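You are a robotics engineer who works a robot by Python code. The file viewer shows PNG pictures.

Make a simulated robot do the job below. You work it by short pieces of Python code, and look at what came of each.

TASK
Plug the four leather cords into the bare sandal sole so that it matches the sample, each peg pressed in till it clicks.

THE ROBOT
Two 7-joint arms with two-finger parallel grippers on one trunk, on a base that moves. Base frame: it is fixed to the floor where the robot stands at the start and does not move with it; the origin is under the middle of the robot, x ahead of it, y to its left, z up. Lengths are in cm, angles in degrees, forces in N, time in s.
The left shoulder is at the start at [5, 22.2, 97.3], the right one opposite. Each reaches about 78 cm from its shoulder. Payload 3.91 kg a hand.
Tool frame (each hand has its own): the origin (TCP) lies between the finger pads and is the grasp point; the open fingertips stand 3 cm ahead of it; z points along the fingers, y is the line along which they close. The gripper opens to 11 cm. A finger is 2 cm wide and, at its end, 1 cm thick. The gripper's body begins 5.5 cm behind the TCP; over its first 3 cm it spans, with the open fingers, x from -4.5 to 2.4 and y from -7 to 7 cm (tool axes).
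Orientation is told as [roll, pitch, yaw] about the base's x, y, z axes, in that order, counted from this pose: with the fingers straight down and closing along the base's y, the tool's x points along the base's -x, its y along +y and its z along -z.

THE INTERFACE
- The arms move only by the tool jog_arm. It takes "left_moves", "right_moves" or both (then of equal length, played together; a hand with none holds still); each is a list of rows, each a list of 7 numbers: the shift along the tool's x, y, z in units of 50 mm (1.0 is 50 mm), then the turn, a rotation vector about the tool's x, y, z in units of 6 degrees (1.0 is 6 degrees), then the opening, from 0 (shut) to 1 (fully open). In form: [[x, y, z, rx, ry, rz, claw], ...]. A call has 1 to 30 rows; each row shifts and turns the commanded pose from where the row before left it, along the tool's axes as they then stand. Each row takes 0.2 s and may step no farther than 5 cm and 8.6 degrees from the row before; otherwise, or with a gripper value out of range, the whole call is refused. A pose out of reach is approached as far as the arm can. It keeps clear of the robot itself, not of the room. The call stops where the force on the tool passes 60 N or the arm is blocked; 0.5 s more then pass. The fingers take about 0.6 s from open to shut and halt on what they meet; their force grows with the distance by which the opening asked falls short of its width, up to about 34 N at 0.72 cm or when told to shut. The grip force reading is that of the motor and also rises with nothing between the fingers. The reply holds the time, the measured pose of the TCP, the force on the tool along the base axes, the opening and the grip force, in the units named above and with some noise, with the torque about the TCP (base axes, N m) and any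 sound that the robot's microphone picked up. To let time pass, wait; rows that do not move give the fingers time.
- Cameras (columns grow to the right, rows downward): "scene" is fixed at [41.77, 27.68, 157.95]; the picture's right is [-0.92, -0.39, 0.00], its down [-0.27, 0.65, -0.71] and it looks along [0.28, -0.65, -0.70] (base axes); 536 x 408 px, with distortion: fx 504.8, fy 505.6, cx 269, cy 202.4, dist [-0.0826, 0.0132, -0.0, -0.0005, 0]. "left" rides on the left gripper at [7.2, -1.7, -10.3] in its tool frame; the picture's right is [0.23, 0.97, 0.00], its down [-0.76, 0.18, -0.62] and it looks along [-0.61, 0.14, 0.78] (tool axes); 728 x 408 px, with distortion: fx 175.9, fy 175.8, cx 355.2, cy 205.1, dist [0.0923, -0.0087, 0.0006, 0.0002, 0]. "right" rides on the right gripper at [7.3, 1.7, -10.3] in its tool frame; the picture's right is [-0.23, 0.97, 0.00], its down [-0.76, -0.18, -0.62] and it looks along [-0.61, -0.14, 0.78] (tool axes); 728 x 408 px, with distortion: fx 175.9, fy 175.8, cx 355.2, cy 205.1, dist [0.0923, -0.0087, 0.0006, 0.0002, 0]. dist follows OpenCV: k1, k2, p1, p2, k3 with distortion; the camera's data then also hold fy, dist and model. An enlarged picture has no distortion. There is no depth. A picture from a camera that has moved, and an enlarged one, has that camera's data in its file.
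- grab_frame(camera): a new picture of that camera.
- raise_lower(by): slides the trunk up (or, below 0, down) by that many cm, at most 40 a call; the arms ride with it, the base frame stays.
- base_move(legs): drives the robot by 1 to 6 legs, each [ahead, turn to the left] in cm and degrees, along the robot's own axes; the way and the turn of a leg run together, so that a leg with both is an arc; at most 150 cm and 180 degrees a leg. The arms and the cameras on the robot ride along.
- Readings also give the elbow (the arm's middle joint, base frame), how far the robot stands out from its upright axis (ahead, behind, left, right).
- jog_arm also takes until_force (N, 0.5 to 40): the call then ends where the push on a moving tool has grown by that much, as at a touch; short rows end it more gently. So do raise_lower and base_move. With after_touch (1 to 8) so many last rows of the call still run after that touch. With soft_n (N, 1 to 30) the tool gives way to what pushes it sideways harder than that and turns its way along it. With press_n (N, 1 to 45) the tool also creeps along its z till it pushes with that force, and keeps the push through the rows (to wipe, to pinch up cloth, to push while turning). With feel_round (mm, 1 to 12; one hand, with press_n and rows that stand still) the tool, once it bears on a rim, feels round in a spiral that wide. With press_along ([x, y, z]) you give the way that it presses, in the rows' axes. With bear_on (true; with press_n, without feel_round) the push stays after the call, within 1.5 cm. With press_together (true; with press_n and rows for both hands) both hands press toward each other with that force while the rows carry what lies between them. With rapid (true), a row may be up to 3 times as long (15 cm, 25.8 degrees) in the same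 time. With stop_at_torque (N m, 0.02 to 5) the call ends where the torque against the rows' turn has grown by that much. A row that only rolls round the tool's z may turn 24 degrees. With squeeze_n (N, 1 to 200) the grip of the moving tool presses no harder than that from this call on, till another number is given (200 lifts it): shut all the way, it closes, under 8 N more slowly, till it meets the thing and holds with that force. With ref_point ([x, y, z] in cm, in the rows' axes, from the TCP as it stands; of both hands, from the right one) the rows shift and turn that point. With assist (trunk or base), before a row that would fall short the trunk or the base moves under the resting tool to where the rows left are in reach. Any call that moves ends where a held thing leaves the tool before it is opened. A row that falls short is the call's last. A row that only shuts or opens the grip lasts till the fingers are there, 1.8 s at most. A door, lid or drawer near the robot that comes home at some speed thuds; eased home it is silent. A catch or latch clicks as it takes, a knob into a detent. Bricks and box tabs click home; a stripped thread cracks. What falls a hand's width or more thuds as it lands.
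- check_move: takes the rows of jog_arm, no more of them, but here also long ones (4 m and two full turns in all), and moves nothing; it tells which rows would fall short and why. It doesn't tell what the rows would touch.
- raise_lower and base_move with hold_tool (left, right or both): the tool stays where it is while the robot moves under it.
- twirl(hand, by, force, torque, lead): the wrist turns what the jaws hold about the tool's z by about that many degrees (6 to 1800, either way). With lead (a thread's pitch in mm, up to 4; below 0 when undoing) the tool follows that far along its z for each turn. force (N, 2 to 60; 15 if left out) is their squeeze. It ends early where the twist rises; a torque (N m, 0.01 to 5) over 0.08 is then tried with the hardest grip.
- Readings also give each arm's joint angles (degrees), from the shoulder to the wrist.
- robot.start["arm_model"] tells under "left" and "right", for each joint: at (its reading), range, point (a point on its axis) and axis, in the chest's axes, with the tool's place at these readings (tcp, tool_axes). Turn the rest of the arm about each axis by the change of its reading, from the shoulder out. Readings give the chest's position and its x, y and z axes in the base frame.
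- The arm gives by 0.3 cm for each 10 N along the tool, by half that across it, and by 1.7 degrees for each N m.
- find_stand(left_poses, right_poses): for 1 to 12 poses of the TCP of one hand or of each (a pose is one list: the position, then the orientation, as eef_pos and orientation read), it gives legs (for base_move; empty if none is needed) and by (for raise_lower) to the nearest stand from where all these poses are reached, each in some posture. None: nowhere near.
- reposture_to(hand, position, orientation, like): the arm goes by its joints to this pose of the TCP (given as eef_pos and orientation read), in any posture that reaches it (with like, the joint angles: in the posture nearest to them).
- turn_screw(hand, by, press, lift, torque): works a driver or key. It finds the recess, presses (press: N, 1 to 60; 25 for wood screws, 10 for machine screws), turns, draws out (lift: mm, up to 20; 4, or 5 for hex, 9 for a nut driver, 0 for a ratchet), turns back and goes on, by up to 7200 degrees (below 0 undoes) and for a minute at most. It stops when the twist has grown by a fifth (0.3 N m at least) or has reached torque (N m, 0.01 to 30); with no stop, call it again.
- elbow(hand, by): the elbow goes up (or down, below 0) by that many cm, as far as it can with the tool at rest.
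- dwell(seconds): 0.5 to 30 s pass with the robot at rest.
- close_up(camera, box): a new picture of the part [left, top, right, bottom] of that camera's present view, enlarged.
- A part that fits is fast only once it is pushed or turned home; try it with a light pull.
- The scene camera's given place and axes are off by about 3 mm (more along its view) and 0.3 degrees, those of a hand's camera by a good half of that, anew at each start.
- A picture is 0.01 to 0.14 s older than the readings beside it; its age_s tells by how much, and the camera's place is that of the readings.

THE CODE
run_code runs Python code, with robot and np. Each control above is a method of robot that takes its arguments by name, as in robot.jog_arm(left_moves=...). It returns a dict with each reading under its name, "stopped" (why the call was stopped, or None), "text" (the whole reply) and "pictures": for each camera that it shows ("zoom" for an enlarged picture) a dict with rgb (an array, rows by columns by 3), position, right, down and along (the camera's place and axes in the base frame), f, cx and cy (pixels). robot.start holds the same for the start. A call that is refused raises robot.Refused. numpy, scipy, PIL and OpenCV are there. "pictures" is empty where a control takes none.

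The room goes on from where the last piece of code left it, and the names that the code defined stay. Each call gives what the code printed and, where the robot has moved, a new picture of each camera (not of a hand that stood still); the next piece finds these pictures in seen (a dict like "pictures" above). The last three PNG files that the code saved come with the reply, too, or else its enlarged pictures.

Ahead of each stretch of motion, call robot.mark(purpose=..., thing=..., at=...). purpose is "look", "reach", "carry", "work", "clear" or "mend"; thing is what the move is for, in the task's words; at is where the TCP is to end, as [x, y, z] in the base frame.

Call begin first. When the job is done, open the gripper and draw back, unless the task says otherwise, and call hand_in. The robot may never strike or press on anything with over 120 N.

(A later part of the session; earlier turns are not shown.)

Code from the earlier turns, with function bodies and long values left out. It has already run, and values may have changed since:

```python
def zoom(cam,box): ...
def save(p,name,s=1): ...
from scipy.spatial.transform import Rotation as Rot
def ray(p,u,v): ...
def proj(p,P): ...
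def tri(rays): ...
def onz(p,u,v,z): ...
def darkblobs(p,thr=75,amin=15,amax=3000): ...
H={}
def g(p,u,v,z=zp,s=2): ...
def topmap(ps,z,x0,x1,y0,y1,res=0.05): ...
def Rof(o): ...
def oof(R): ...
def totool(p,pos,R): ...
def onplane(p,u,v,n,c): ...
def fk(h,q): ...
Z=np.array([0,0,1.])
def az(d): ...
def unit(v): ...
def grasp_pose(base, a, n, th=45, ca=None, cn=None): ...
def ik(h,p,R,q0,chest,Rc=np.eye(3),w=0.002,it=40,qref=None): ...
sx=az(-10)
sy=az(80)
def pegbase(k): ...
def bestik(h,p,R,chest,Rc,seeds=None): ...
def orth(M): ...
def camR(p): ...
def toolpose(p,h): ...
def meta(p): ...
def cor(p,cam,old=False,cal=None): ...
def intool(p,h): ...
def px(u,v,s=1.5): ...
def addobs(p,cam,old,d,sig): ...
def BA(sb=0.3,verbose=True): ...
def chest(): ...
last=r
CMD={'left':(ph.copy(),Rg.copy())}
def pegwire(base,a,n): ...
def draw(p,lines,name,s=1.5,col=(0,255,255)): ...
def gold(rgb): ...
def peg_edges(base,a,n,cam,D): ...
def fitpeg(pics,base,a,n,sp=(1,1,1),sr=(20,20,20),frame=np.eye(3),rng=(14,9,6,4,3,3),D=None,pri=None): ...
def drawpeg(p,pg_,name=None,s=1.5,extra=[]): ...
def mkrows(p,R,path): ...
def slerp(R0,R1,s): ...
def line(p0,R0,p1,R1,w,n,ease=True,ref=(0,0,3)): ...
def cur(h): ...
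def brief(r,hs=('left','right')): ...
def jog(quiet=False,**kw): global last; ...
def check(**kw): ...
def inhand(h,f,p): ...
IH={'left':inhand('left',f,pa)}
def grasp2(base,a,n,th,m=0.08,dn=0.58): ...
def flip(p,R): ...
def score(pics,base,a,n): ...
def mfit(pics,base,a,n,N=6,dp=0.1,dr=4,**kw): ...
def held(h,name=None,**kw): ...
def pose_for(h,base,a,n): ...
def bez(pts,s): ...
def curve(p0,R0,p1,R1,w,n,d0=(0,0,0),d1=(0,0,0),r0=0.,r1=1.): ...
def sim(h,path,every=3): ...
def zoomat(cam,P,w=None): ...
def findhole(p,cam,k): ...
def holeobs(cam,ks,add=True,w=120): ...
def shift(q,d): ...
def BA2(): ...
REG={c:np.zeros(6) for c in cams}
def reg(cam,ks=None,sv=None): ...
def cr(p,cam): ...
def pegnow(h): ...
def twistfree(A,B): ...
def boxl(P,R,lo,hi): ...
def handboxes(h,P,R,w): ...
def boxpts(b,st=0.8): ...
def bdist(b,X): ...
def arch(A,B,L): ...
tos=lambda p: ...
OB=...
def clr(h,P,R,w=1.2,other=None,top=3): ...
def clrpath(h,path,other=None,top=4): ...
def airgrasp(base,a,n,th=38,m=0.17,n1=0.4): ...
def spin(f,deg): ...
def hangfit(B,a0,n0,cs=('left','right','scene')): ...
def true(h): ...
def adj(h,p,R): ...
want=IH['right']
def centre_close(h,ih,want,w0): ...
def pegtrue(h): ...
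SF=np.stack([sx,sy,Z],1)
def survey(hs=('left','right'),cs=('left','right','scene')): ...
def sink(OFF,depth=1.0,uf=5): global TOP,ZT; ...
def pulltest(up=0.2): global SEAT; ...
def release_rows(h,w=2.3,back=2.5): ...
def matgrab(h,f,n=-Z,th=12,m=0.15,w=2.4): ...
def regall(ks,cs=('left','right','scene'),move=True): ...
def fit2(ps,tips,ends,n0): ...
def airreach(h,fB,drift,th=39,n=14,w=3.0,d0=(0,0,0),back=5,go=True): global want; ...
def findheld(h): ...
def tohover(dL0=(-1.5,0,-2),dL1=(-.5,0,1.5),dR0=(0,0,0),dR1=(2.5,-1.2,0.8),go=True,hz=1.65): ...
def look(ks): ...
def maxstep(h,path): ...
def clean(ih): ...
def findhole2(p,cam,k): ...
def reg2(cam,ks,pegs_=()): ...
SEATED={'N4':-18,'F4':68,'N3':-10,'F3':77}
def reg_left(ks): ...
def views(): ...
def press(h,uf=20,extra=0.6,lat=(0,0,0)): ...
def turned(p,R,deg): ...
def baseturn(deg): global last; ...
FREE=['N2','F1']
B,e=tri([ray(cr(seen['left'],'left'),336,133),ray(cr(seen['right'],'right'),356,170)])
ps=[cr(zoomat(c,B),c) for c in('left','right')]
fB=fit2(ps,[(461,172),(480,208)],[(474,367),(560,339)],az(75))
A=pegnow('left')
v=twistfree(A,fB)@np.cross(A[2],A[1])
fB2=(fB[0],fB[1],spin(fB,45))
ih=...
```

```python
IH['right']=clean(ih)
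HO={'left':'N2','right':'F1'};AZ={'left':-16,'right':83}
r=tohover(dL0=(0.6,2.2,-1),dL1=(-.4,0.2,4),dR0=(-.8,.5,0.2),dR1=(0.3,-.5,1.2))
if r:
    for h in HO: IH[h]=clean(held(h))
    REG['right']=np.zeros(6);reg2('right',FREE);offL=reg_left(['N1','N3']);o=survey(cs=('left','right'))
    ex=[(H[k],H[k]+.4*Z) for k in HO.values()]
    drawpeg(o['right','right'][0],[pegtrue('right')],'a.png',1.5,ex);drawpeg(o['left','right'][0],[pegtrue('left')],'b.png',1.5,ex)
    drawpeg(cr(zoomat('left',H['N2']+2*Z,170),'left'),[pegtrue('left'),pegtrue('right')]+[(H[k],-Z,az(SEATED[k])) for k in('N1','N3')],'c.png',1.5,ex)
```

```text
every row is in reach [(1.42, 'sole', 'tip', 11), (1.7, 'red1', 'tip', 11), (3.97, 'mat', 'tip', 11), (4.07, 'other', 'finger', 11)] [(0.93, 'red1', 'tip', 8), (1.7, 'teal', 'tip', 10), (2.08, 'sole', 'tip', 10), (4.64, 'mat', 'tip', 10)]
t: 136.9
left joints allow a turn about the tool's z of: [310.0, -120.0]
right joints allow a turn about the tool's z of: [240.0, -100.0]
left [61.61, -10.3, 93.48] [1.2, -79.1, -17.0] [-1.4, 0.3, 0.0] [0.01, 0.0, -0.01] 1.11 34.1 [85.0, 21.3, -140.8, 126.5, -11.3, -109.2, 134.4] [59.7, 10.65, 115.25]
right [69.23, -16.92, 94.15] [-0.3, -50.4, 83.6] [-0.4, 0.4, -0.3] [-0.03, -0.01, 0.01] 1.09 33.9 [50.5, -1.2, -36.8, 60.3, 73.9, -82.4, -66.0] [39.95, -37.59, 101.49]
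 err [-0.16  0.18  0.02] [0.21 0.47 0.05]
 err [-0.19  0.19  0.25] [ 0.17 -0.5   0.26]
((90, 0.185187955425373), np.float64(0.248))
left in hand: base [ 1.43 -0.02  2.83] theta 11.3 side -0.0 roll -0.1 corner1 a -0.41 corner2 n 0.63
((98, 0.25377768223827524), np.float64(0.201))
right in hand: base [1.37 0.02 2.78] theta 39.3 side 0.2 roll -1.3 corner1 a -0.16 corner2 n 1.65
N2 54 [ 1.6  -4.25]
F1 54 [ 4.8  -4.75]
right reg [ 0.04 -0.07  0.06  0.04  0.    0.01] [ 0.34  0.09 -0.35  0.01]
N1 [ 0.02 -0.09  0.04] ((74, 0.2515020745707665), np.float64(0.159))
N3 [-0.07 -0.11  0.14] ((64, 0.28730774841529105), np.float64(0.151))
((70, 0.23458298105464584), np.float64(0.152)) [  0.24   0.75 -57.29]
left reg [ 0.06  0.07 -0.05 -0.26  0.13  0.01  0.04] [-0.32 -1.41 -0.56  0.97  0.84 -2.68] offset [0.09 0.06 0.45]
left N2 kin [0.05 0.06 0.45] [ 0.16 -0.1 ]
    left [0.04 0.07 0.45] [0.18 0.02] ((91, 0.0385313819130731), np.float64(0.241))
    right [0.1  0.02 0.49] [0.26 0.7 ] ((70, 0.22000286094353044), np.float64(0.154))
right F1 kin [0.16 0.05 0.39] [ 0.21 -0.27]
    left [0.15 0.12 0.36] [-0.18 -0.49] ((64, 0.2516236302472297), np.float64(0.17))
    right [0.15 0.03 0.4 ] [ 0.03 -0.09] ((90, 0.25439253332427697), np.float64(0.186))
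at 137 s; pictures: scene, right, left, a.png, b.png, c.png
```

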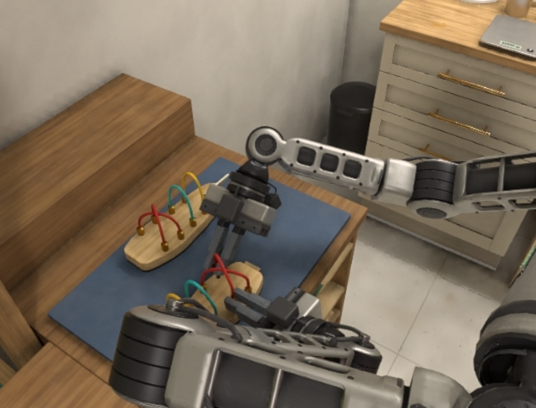

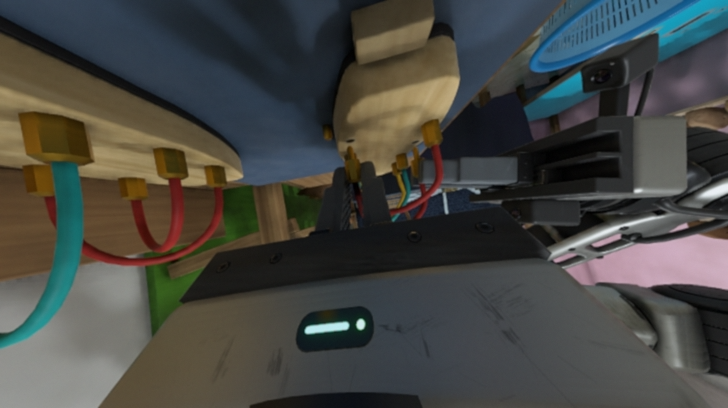

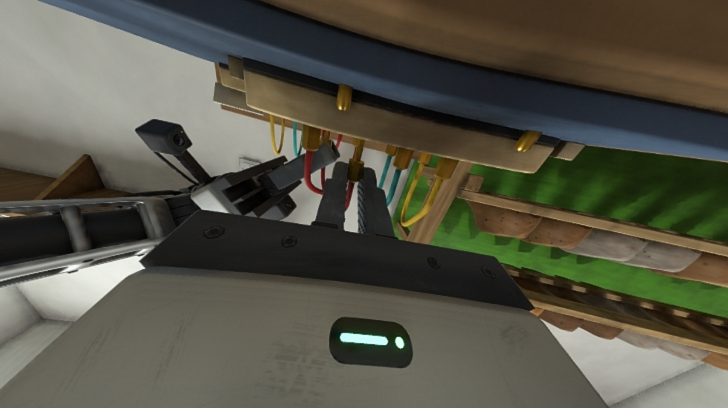

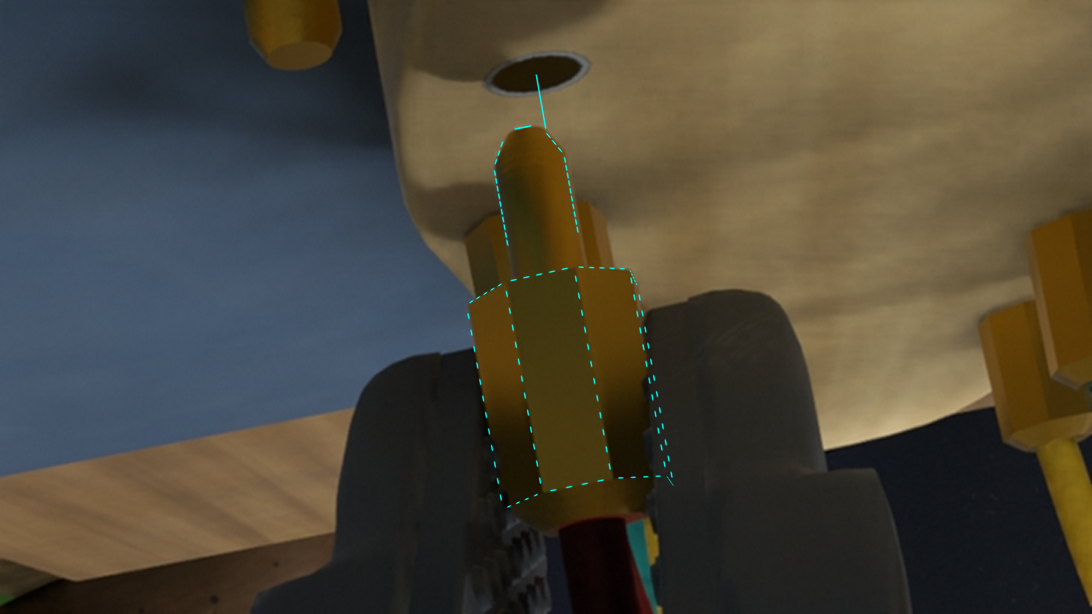

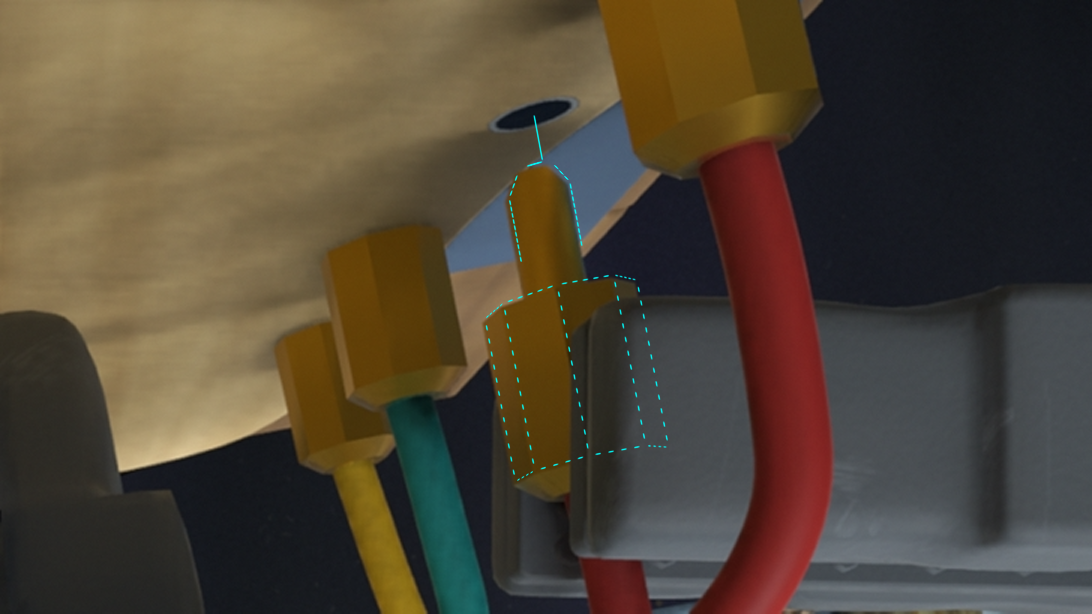

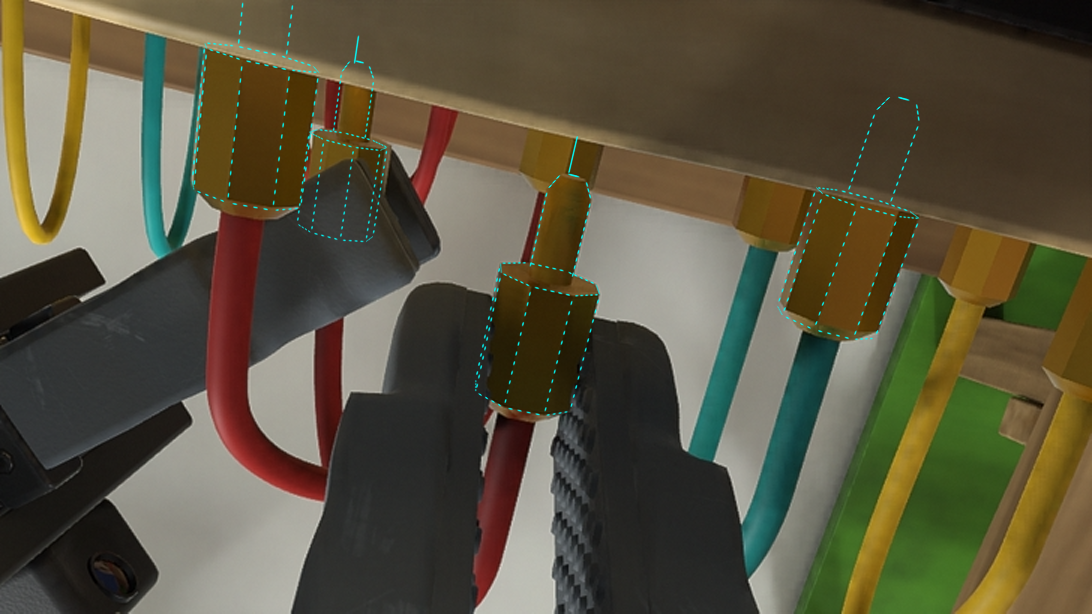

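```python
OFF={'left':SF@[0.08,0.05,0.46],'right':SF@[0.15,0.08,0.39]}
print(check(left=[(CMD['left'][0]-OFF['left']-d*Z,CMD['left'][1],0) for d in(0,.6,1.2,1.8,2.3)]))
r=sink(OFF,depth=0.6);views()
```

```text
every row is in reach
t: 138.6
left joints allow a turn about the tool's z of: [310.0, -110.0]
right joints allow a turn about the tool's z of: [250.0, -100.0]
left [61.5, -10.19, 92.51] [1.7, -79.3, -17.3] [0.4, 1.6, 3.1] [0.0, -0.12, 0.04] 1.11 34.2 [76.7, 27.2, -133.4, 124.8, -19.6, -107.1, 125.5] [59.22, 13.82, 111.46]
right [69.05, -16.93, 93.21] [-0.1, -50.2, 83.4] [1.8, -1.4, 2.7] [-0.04, -0.09, 0.01] 1.09 33.9 [49.8, -1.0, -37.1, 60.1, 73.6, -81.9, -66.7] [39.5, -38.02, 101.3]
 err [-0.21  0.44  0.12] [0.11 0.12 0.23]
 err [-0.06 -0.    0.44] [-0.14 -0.39  0.05]
depth {'left': np.float64(0.5), 'right': np.float64(0.4)}
at 139 s; pictures: scene, right, left, a.png, b.png, c.png
```

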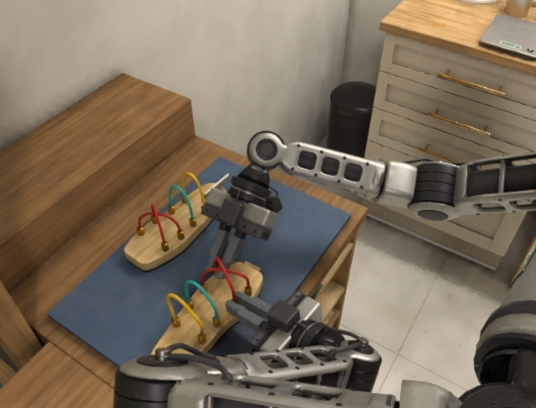

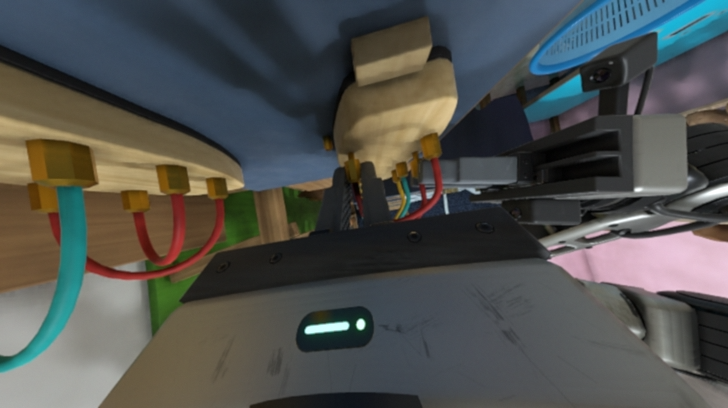

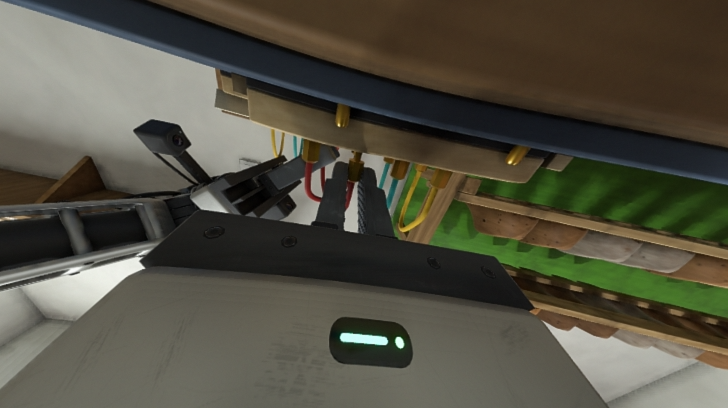

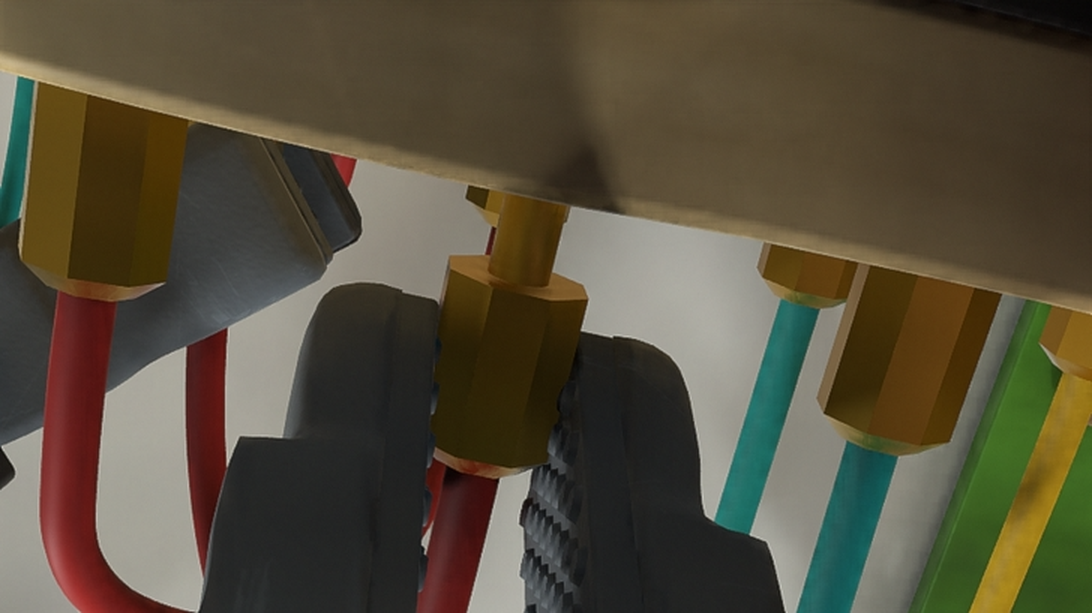

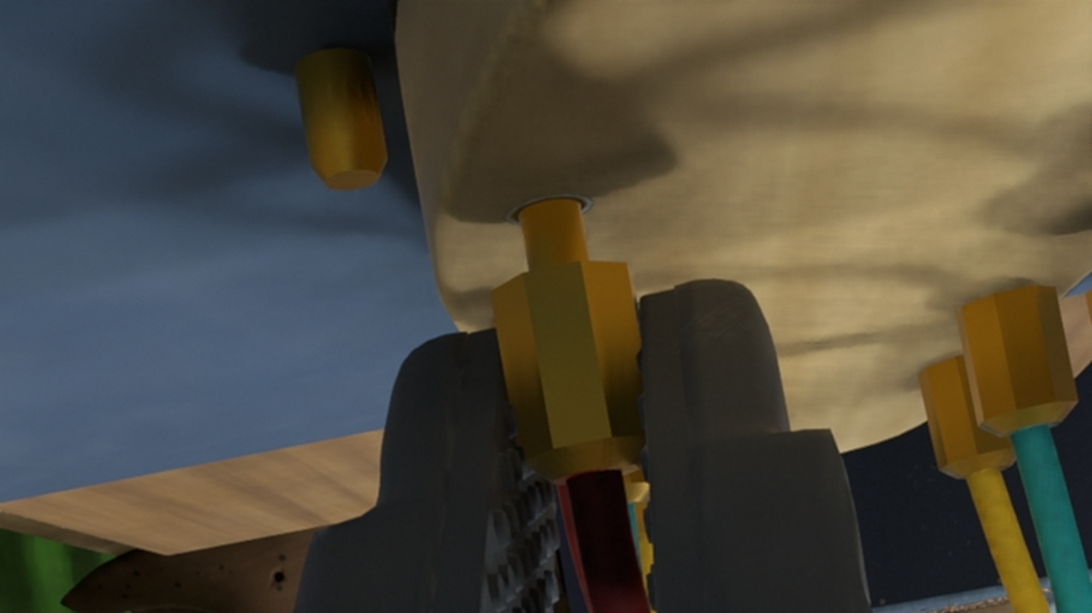

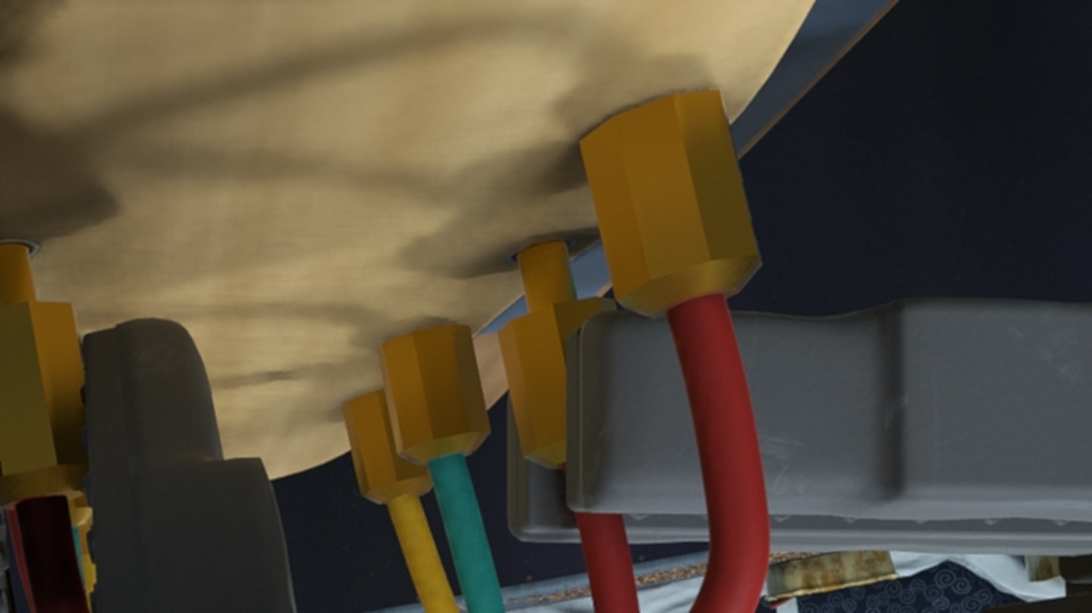

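```python
r1=press('left',extra=0.6);r2=press('right',extra=1.1);views()
```

```text
t: 140.5
left joints allow a turn about the tool's z of: [310.0, -110.0]
heard: snap
left [61.59, -10.25, 91.67] [1.3, -80.3, -16.9] [-0.1, 3.0, 13.8] [-0.01, -0.22, 0.07] 1.11 34.1 [66.3, 32.8, -124.0, 122.7, -29.0, -102.9, 117.0] [57.02, 16.59, 107.55]
 err [-0.13  0.39  0.55] [-0.04 -0.74  0.19]
depth left 1.28
t: 142.6
right joints allow a turn about the tool's z of: [250.0, -100.0]
heard: snap
right [69.15, -16.91, 92.62] [-0.7, -50.9, 83.9] [-1.0, -3.9, 18.5] [0.13, 0.0, -0.01] 1.09 34.0 [49.2, -1.3, -36.9, 58.5, 74.0, -81.0, -68.9] [39.32, -37.83, 101.07]
 err [-0.2   0.01  1.27] [ 0.6  -0.79  0.26]
depth right 1.28
at 143 s; pictures: scene, right, left, a.png, b.png, c.png
```

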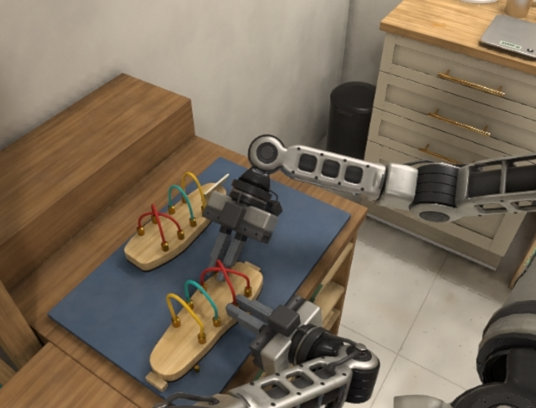

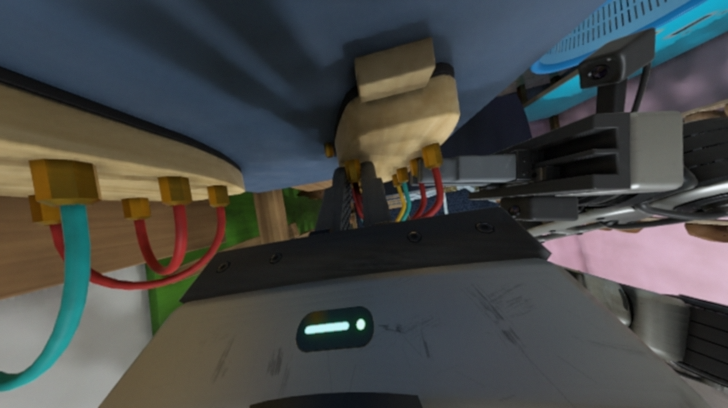

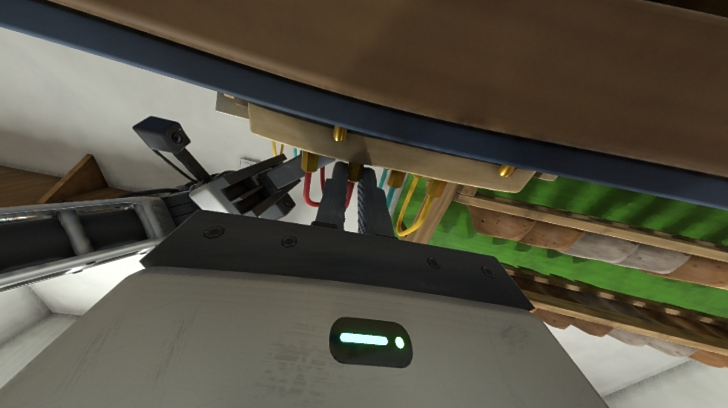

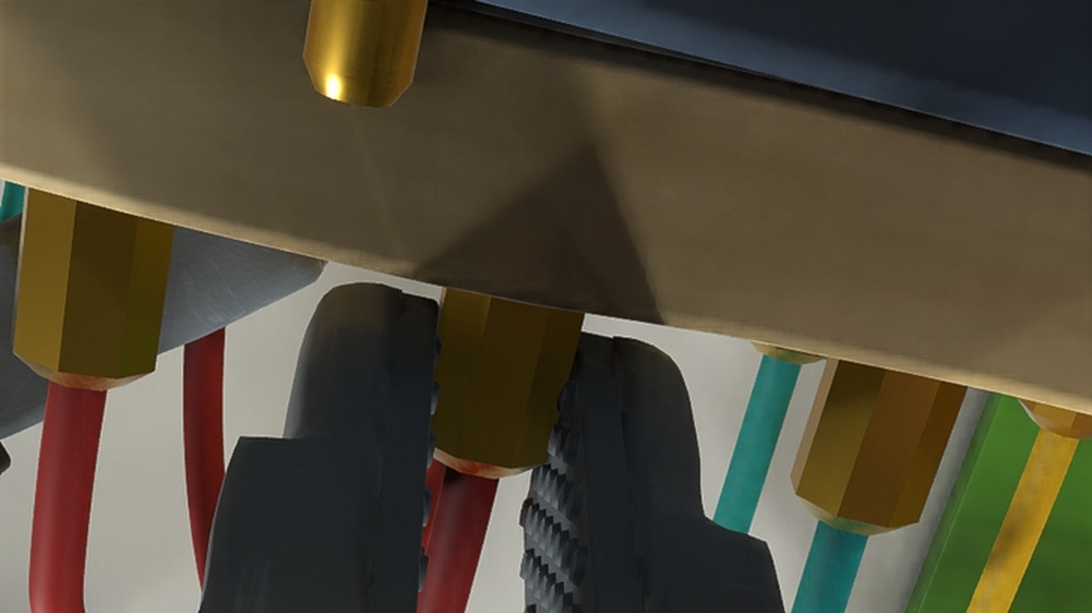

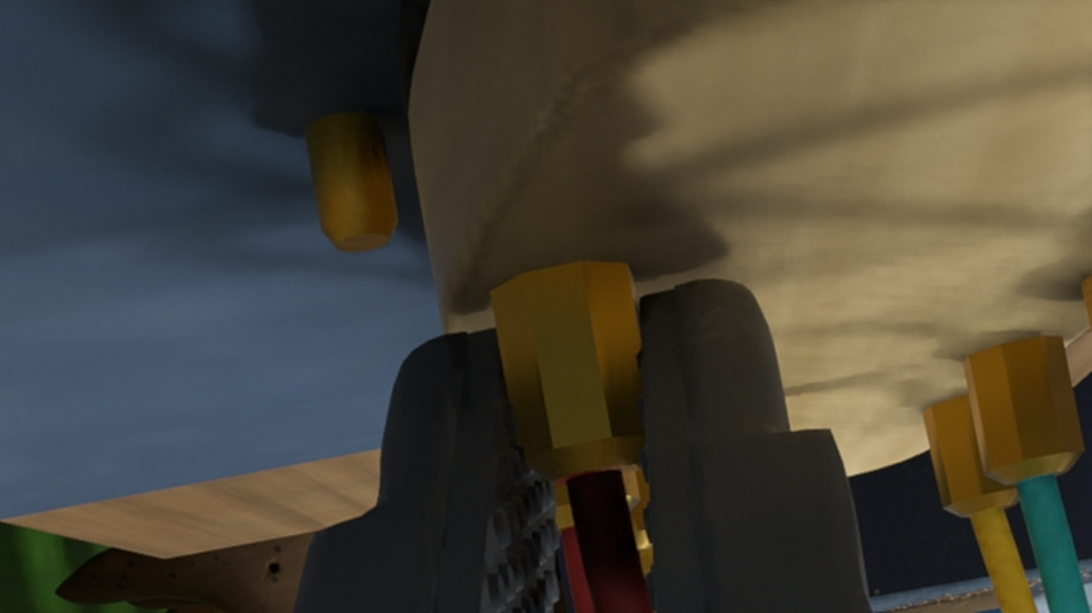

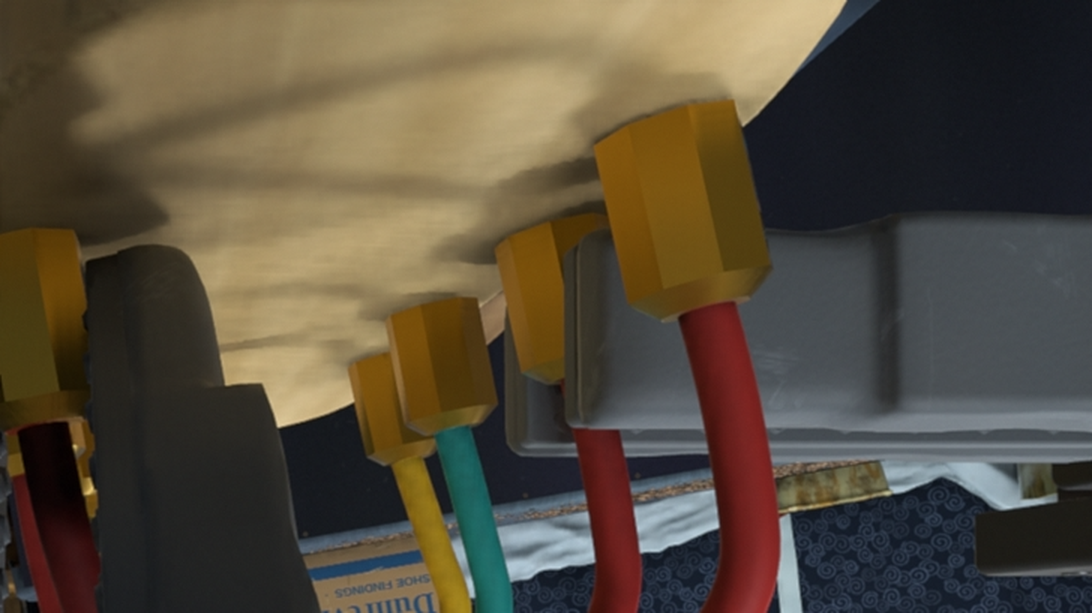

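```python
r=pulltest(0.22);views()
OB['red2']=arch(H['N2'],H['F1'],13.8)
relL,relR=release_rows('left',1.9),release_rows('right')
pL_=relL[-1][0]+np.array([-6,-5,6.]);RL_=Rot.from_rotvec(sy*np.radians(15)).as_matrix()@relL[-1][1]
pathL=[(p,R,w) for (p,R,_),w in zip(curve(*relL[-1][:2],pL_,RL_,0,10,d0=(-3,.6,1)),[2,2.5,3,4,5,6,7,8,8,8])]
pathR=[(p,R,w) for (p,R,_),w in zip(curve(*relR[-1][:2],np.array([63,-36,105.]),relR[-1][1],0,10,d0=-6*relR[-1][1][:,2]),[2.3,2.3,3,4,5,6,7,8,8,8])]
print(check(left=relL+pathL,right=relR+pathR),clrpath('left',pathL,pathR),clrpath('right',pathR),maxstep('right',relR+pathR));sim('left',relL+pathL,5)
```

```text
t: 143.9
left_mean force: [0.0, -0.51, 0.13]
right_mean force: [-0.01, -0.87, 0.17]
left joints allow a turn about the tool's z of: [310.0, -110.0]
right joints allow a turn about the tool's z of: [250.0, -100.0]
left [61.42, -10.31, 91.89] [1.2, -79.2, -17.3] [0.3, -0.4, -0.7] [-0.03, 0.01, -0.03] 1.11 34.6 [62.9, 35.5, -119.3, 123.9, -30.8, -100.3, 112.9] [56.03, 17.98, 106.71]
right [68.96, -17.0, 92.81] [0.2, -50.0, 83.3] [0.3, -1.1, -0.2] [-0.07, 0.0, 0.04] 1.09 34.5 [49.5, -1.2, -37.2, 59.6, 73.4, -81.7, -67.1] [39.48, -37.73, 101.06]
 err [-0.24  0.29 -0.09] [ 0.08  0.31 -0.11]
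 err [-0.19  0.03  0.14] [-0.17 -0.16  0.25]
every row is in reach [(2.06, 'red2', 'tip', 0), (2.06, 'sole', 'tip', 0), (2.47, 'red1', 'tip', 0), (2.9, 'teal', 'tip', 0)] [(1.45, 'red2', 'tip', 0), (2.66, 'sole', 'tip', 0), (3.64, 'red1', 'tip', 0), (4.88, 's_yellow', 'body', 0)] (np.float64(3.4483750675363227), np.float64(0.0))
4 [59.3 -9.9 92.4] [  62.   35. -120.  127.  -33. -105.  112.] 0.0 [ 56.  18. 106.]
9 [ 55.2 -12.1  95.8] [  61.   29. -113.  136.  -22. -114.  104.] 0.0 [ 56.  15. 105.]
14 [ 53.3 -14.9  98.4] [  46.   23.  -91.  138.  -21. -115.   84.] 0.1 [52. 13. 99.]
at 144 s; pictures: scene, a.png, b.png, c.png
```

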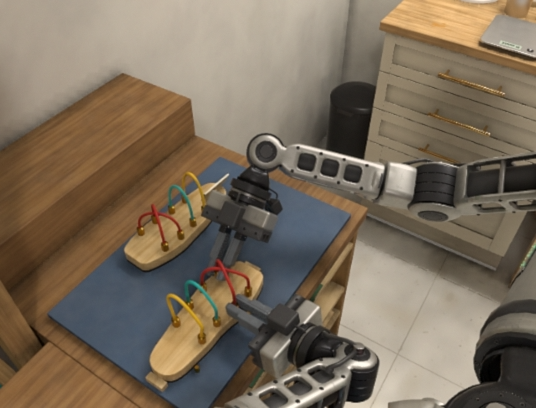

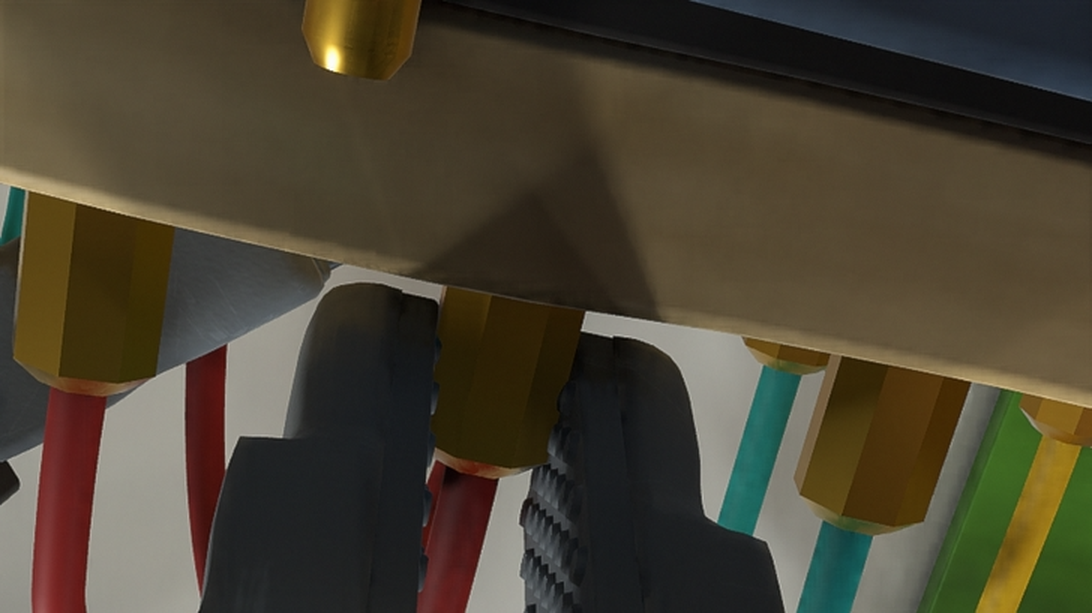

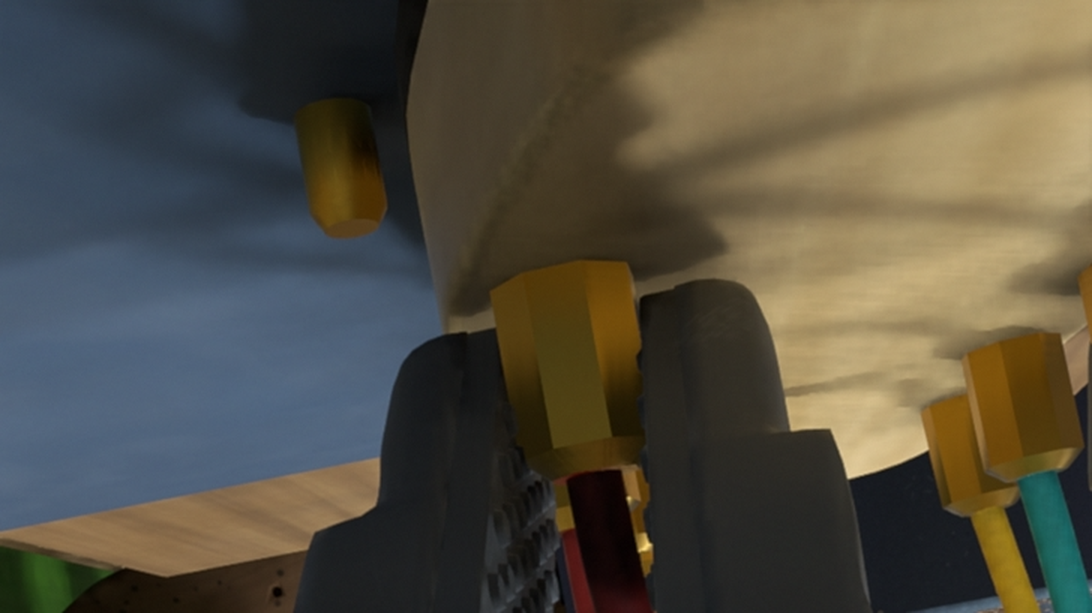

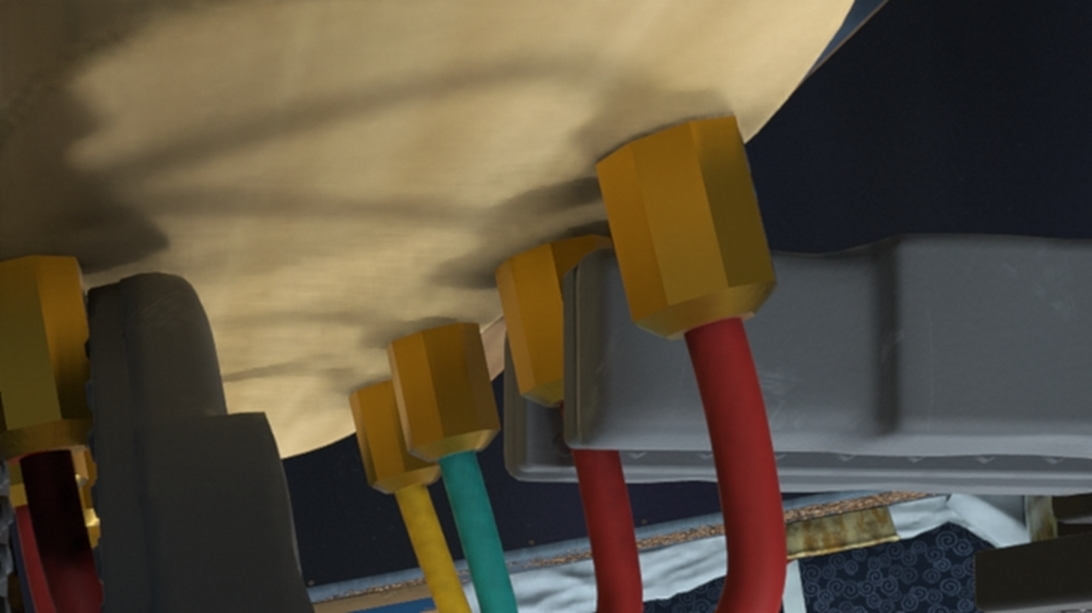

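```python
RL_=Rot.from_euler('z',-22,degrees=True).as_matrix()@Rot.from_rotvec(sy*np.radians(15)).as_matrix()@relL[-1][1]
pathL=[(p,R,w) for (p,R,_),w in zip(curve(*relL[-1][:2],np.array([52,-25,102.]),RL_,0,12,d0=(-5,1,1.5)),[2,2.5,3,4,5,6,7,8,9,10,11,11])]
pathR=[(p,R,w) for (p,R,_),w in zip(curve(*relR[-1][:2],np.array([62,-45,106.]),relR[-1][1],0,12,d0=-8*relR[-1][1][:,2]),[2.3,2.3,3,4,5,6,7,8,9,10,11,11])]
t=check(left=relL+pathL,right=relR+pathR);cL=clrpath('left',pathL,pathR,6);cR=clrpath('right',pathR);print(t,cL,cR,maxstep('right',relR+pathR));sim('left',relL+pathL,4)
if t.startswith('every') and min(cL[0][0],cR[0][0])>1:
    robot.mark(purpose='clear',thing='the sandal',at=pathL[-1][0].tolist())
    r=jog(left=relL+pathL,right=relR+pathR)
    save(zoom('scene',[110,160,290,395]),'a.png',2);save(zoomat('left',H['N2']+3*sx+3*Z,230),'b.png',1.5);save(zoomat('right',H['N2']+3*sx+3*Z,100),'c.png',1.5)
```

```text
every row is in reach [(2.19, 'red2', 'tip', 0), (2.23, 'sole', 'tip', 0), (2.65, 'red1', 'tip', 0), (3.04, 'teal', 'tip', 0), (3.92, 'mat', 'tip', 0), (5.58, 'yellow', 'tip', 0)] [(1.51, 'red2', 'tip', 0), (2.69, 'sole', 'tip', 0), (3.69, 'red1', 'tip', 0), (4.86, 's_yellow', 'body', 0)] (np.float64(4.056522343519624), np.float64(0.0))
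3 [ 61.1 -10.4  91.8] [  62.   35. -119.  124.  -31. -101.  113.] 0.0 [ 56.  18. 107.]
7 [ 56.6 -11.   94.1] [  63.   34. -121.  134.  -31. -105.  108.] 0.0 [ 56.  18. 107.]
11 [ 53.  -19.5  99.1] [  66.   20. -108.  136.  -13. -107.   97.] 0.0 [ 58.  10. 107.]
15 [ 52.  -24.9 101.9] [  69.   14.  -98.  132.    1. -101.   91.] 0.0 [ 58.   7. 109.]
16 [ 52. -25. 102.] [ 70.  15. -97. 133.   2. -99.  91.] 0.0 [ 58.   7. 109.]
t: 147.9
left joints allow a turn about the tool's z of: [210.0, -140.0]
right joints allow a turn about the tool's z of: [250.0, -100.0]
left [51.91, -25.02, 102.1] [-3.4, -64.5, -34.5] [-0.2, -0.4, 0.0] [0.0, -0.04, -0.01] 10.98 0.1 [63.6, 15.2, -92.8, 132.9, -1.1, -99.5, 85.0] [57.06, 7.53, 106.04]
right [61.72, -44.91, 106.26] [-0.3, -50.3, 83.3] [0.1, -0.3, -0.2] [-0.04, 0.02, 0.0] 10.98 0.1 [61.3, 34.2, -32.1, 65.9, 101.5, -104.6, -72.7] [33.24, -54.3, 108.65]
 err [-0.11  0.18 -0.06] [-0.    0.1   0.23]
 err [-0.17  0.06  0.21] [-0.1  -0.36  0.11]
at 148 s; pictures: scene, right, left, a.png, b.png, c.png
```

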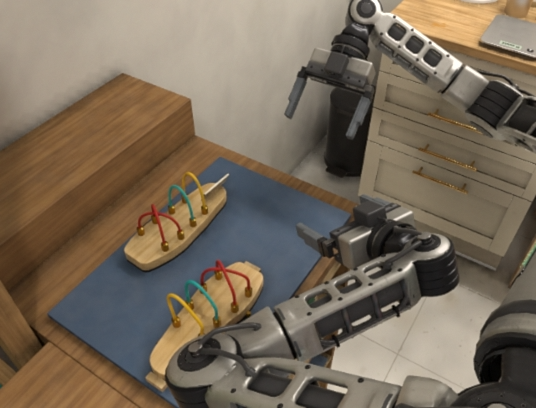

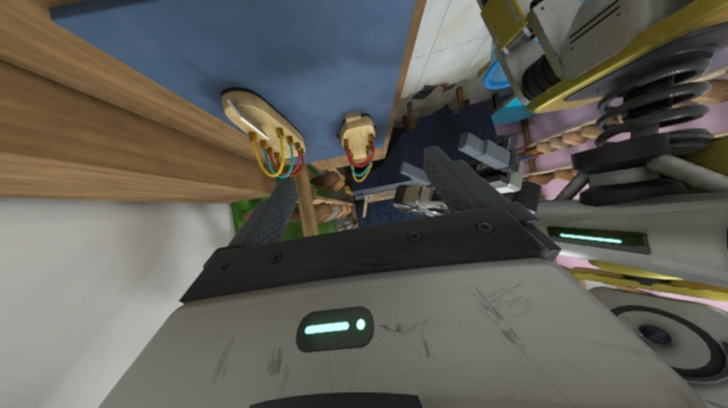

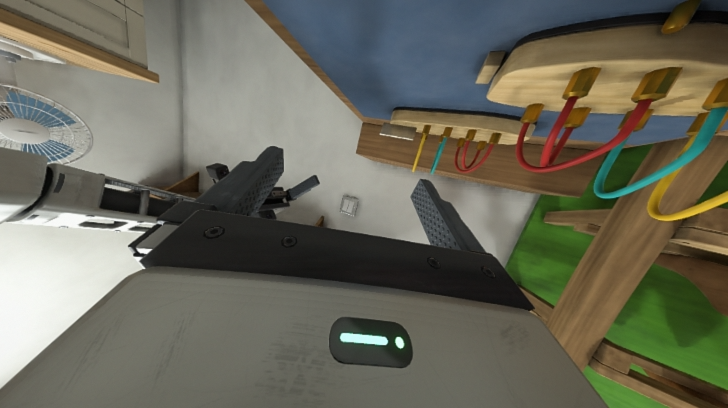

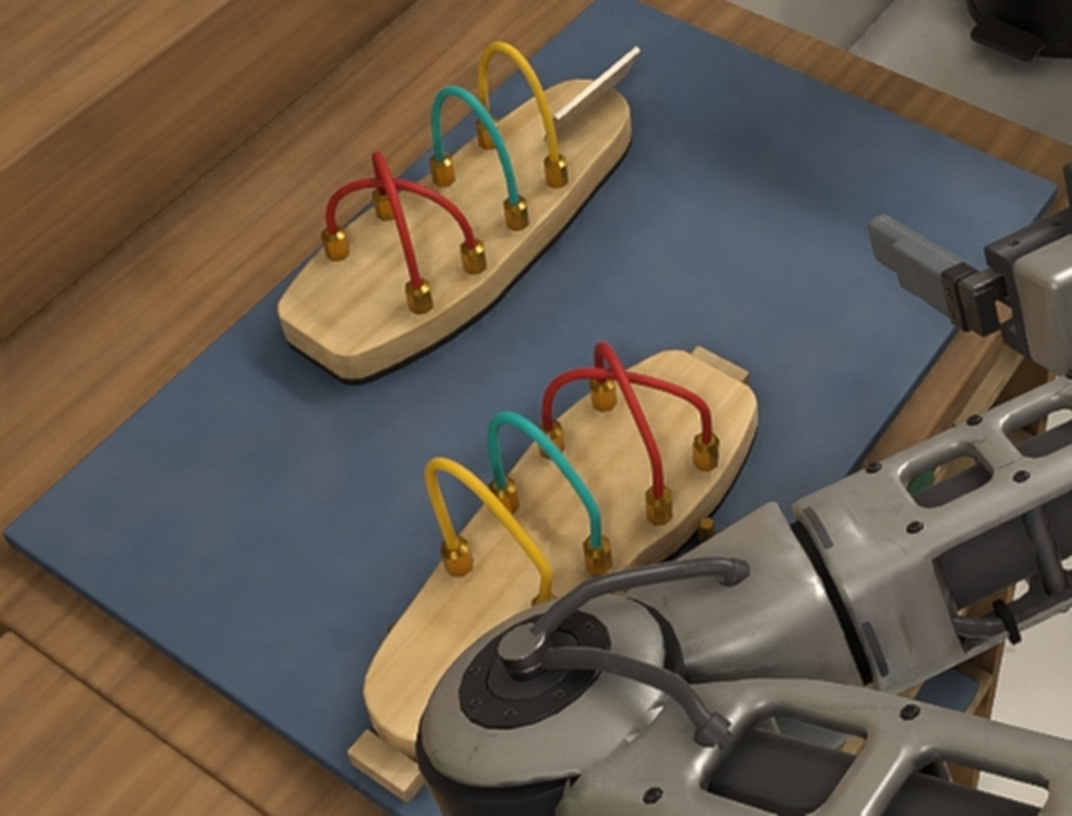

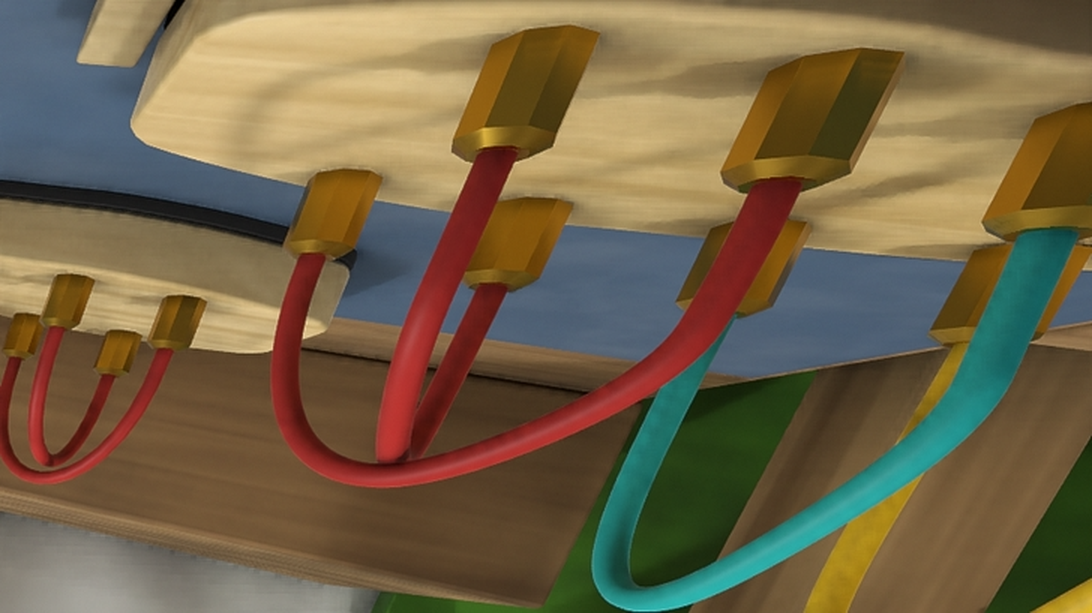

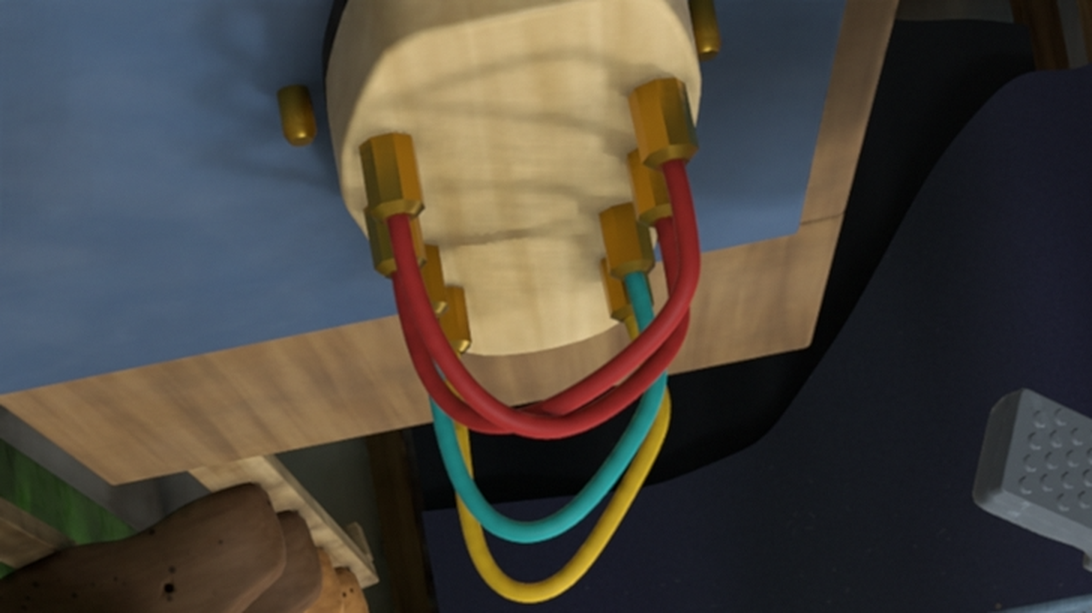

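Request:
hand_in()

```text
Handed in.
```

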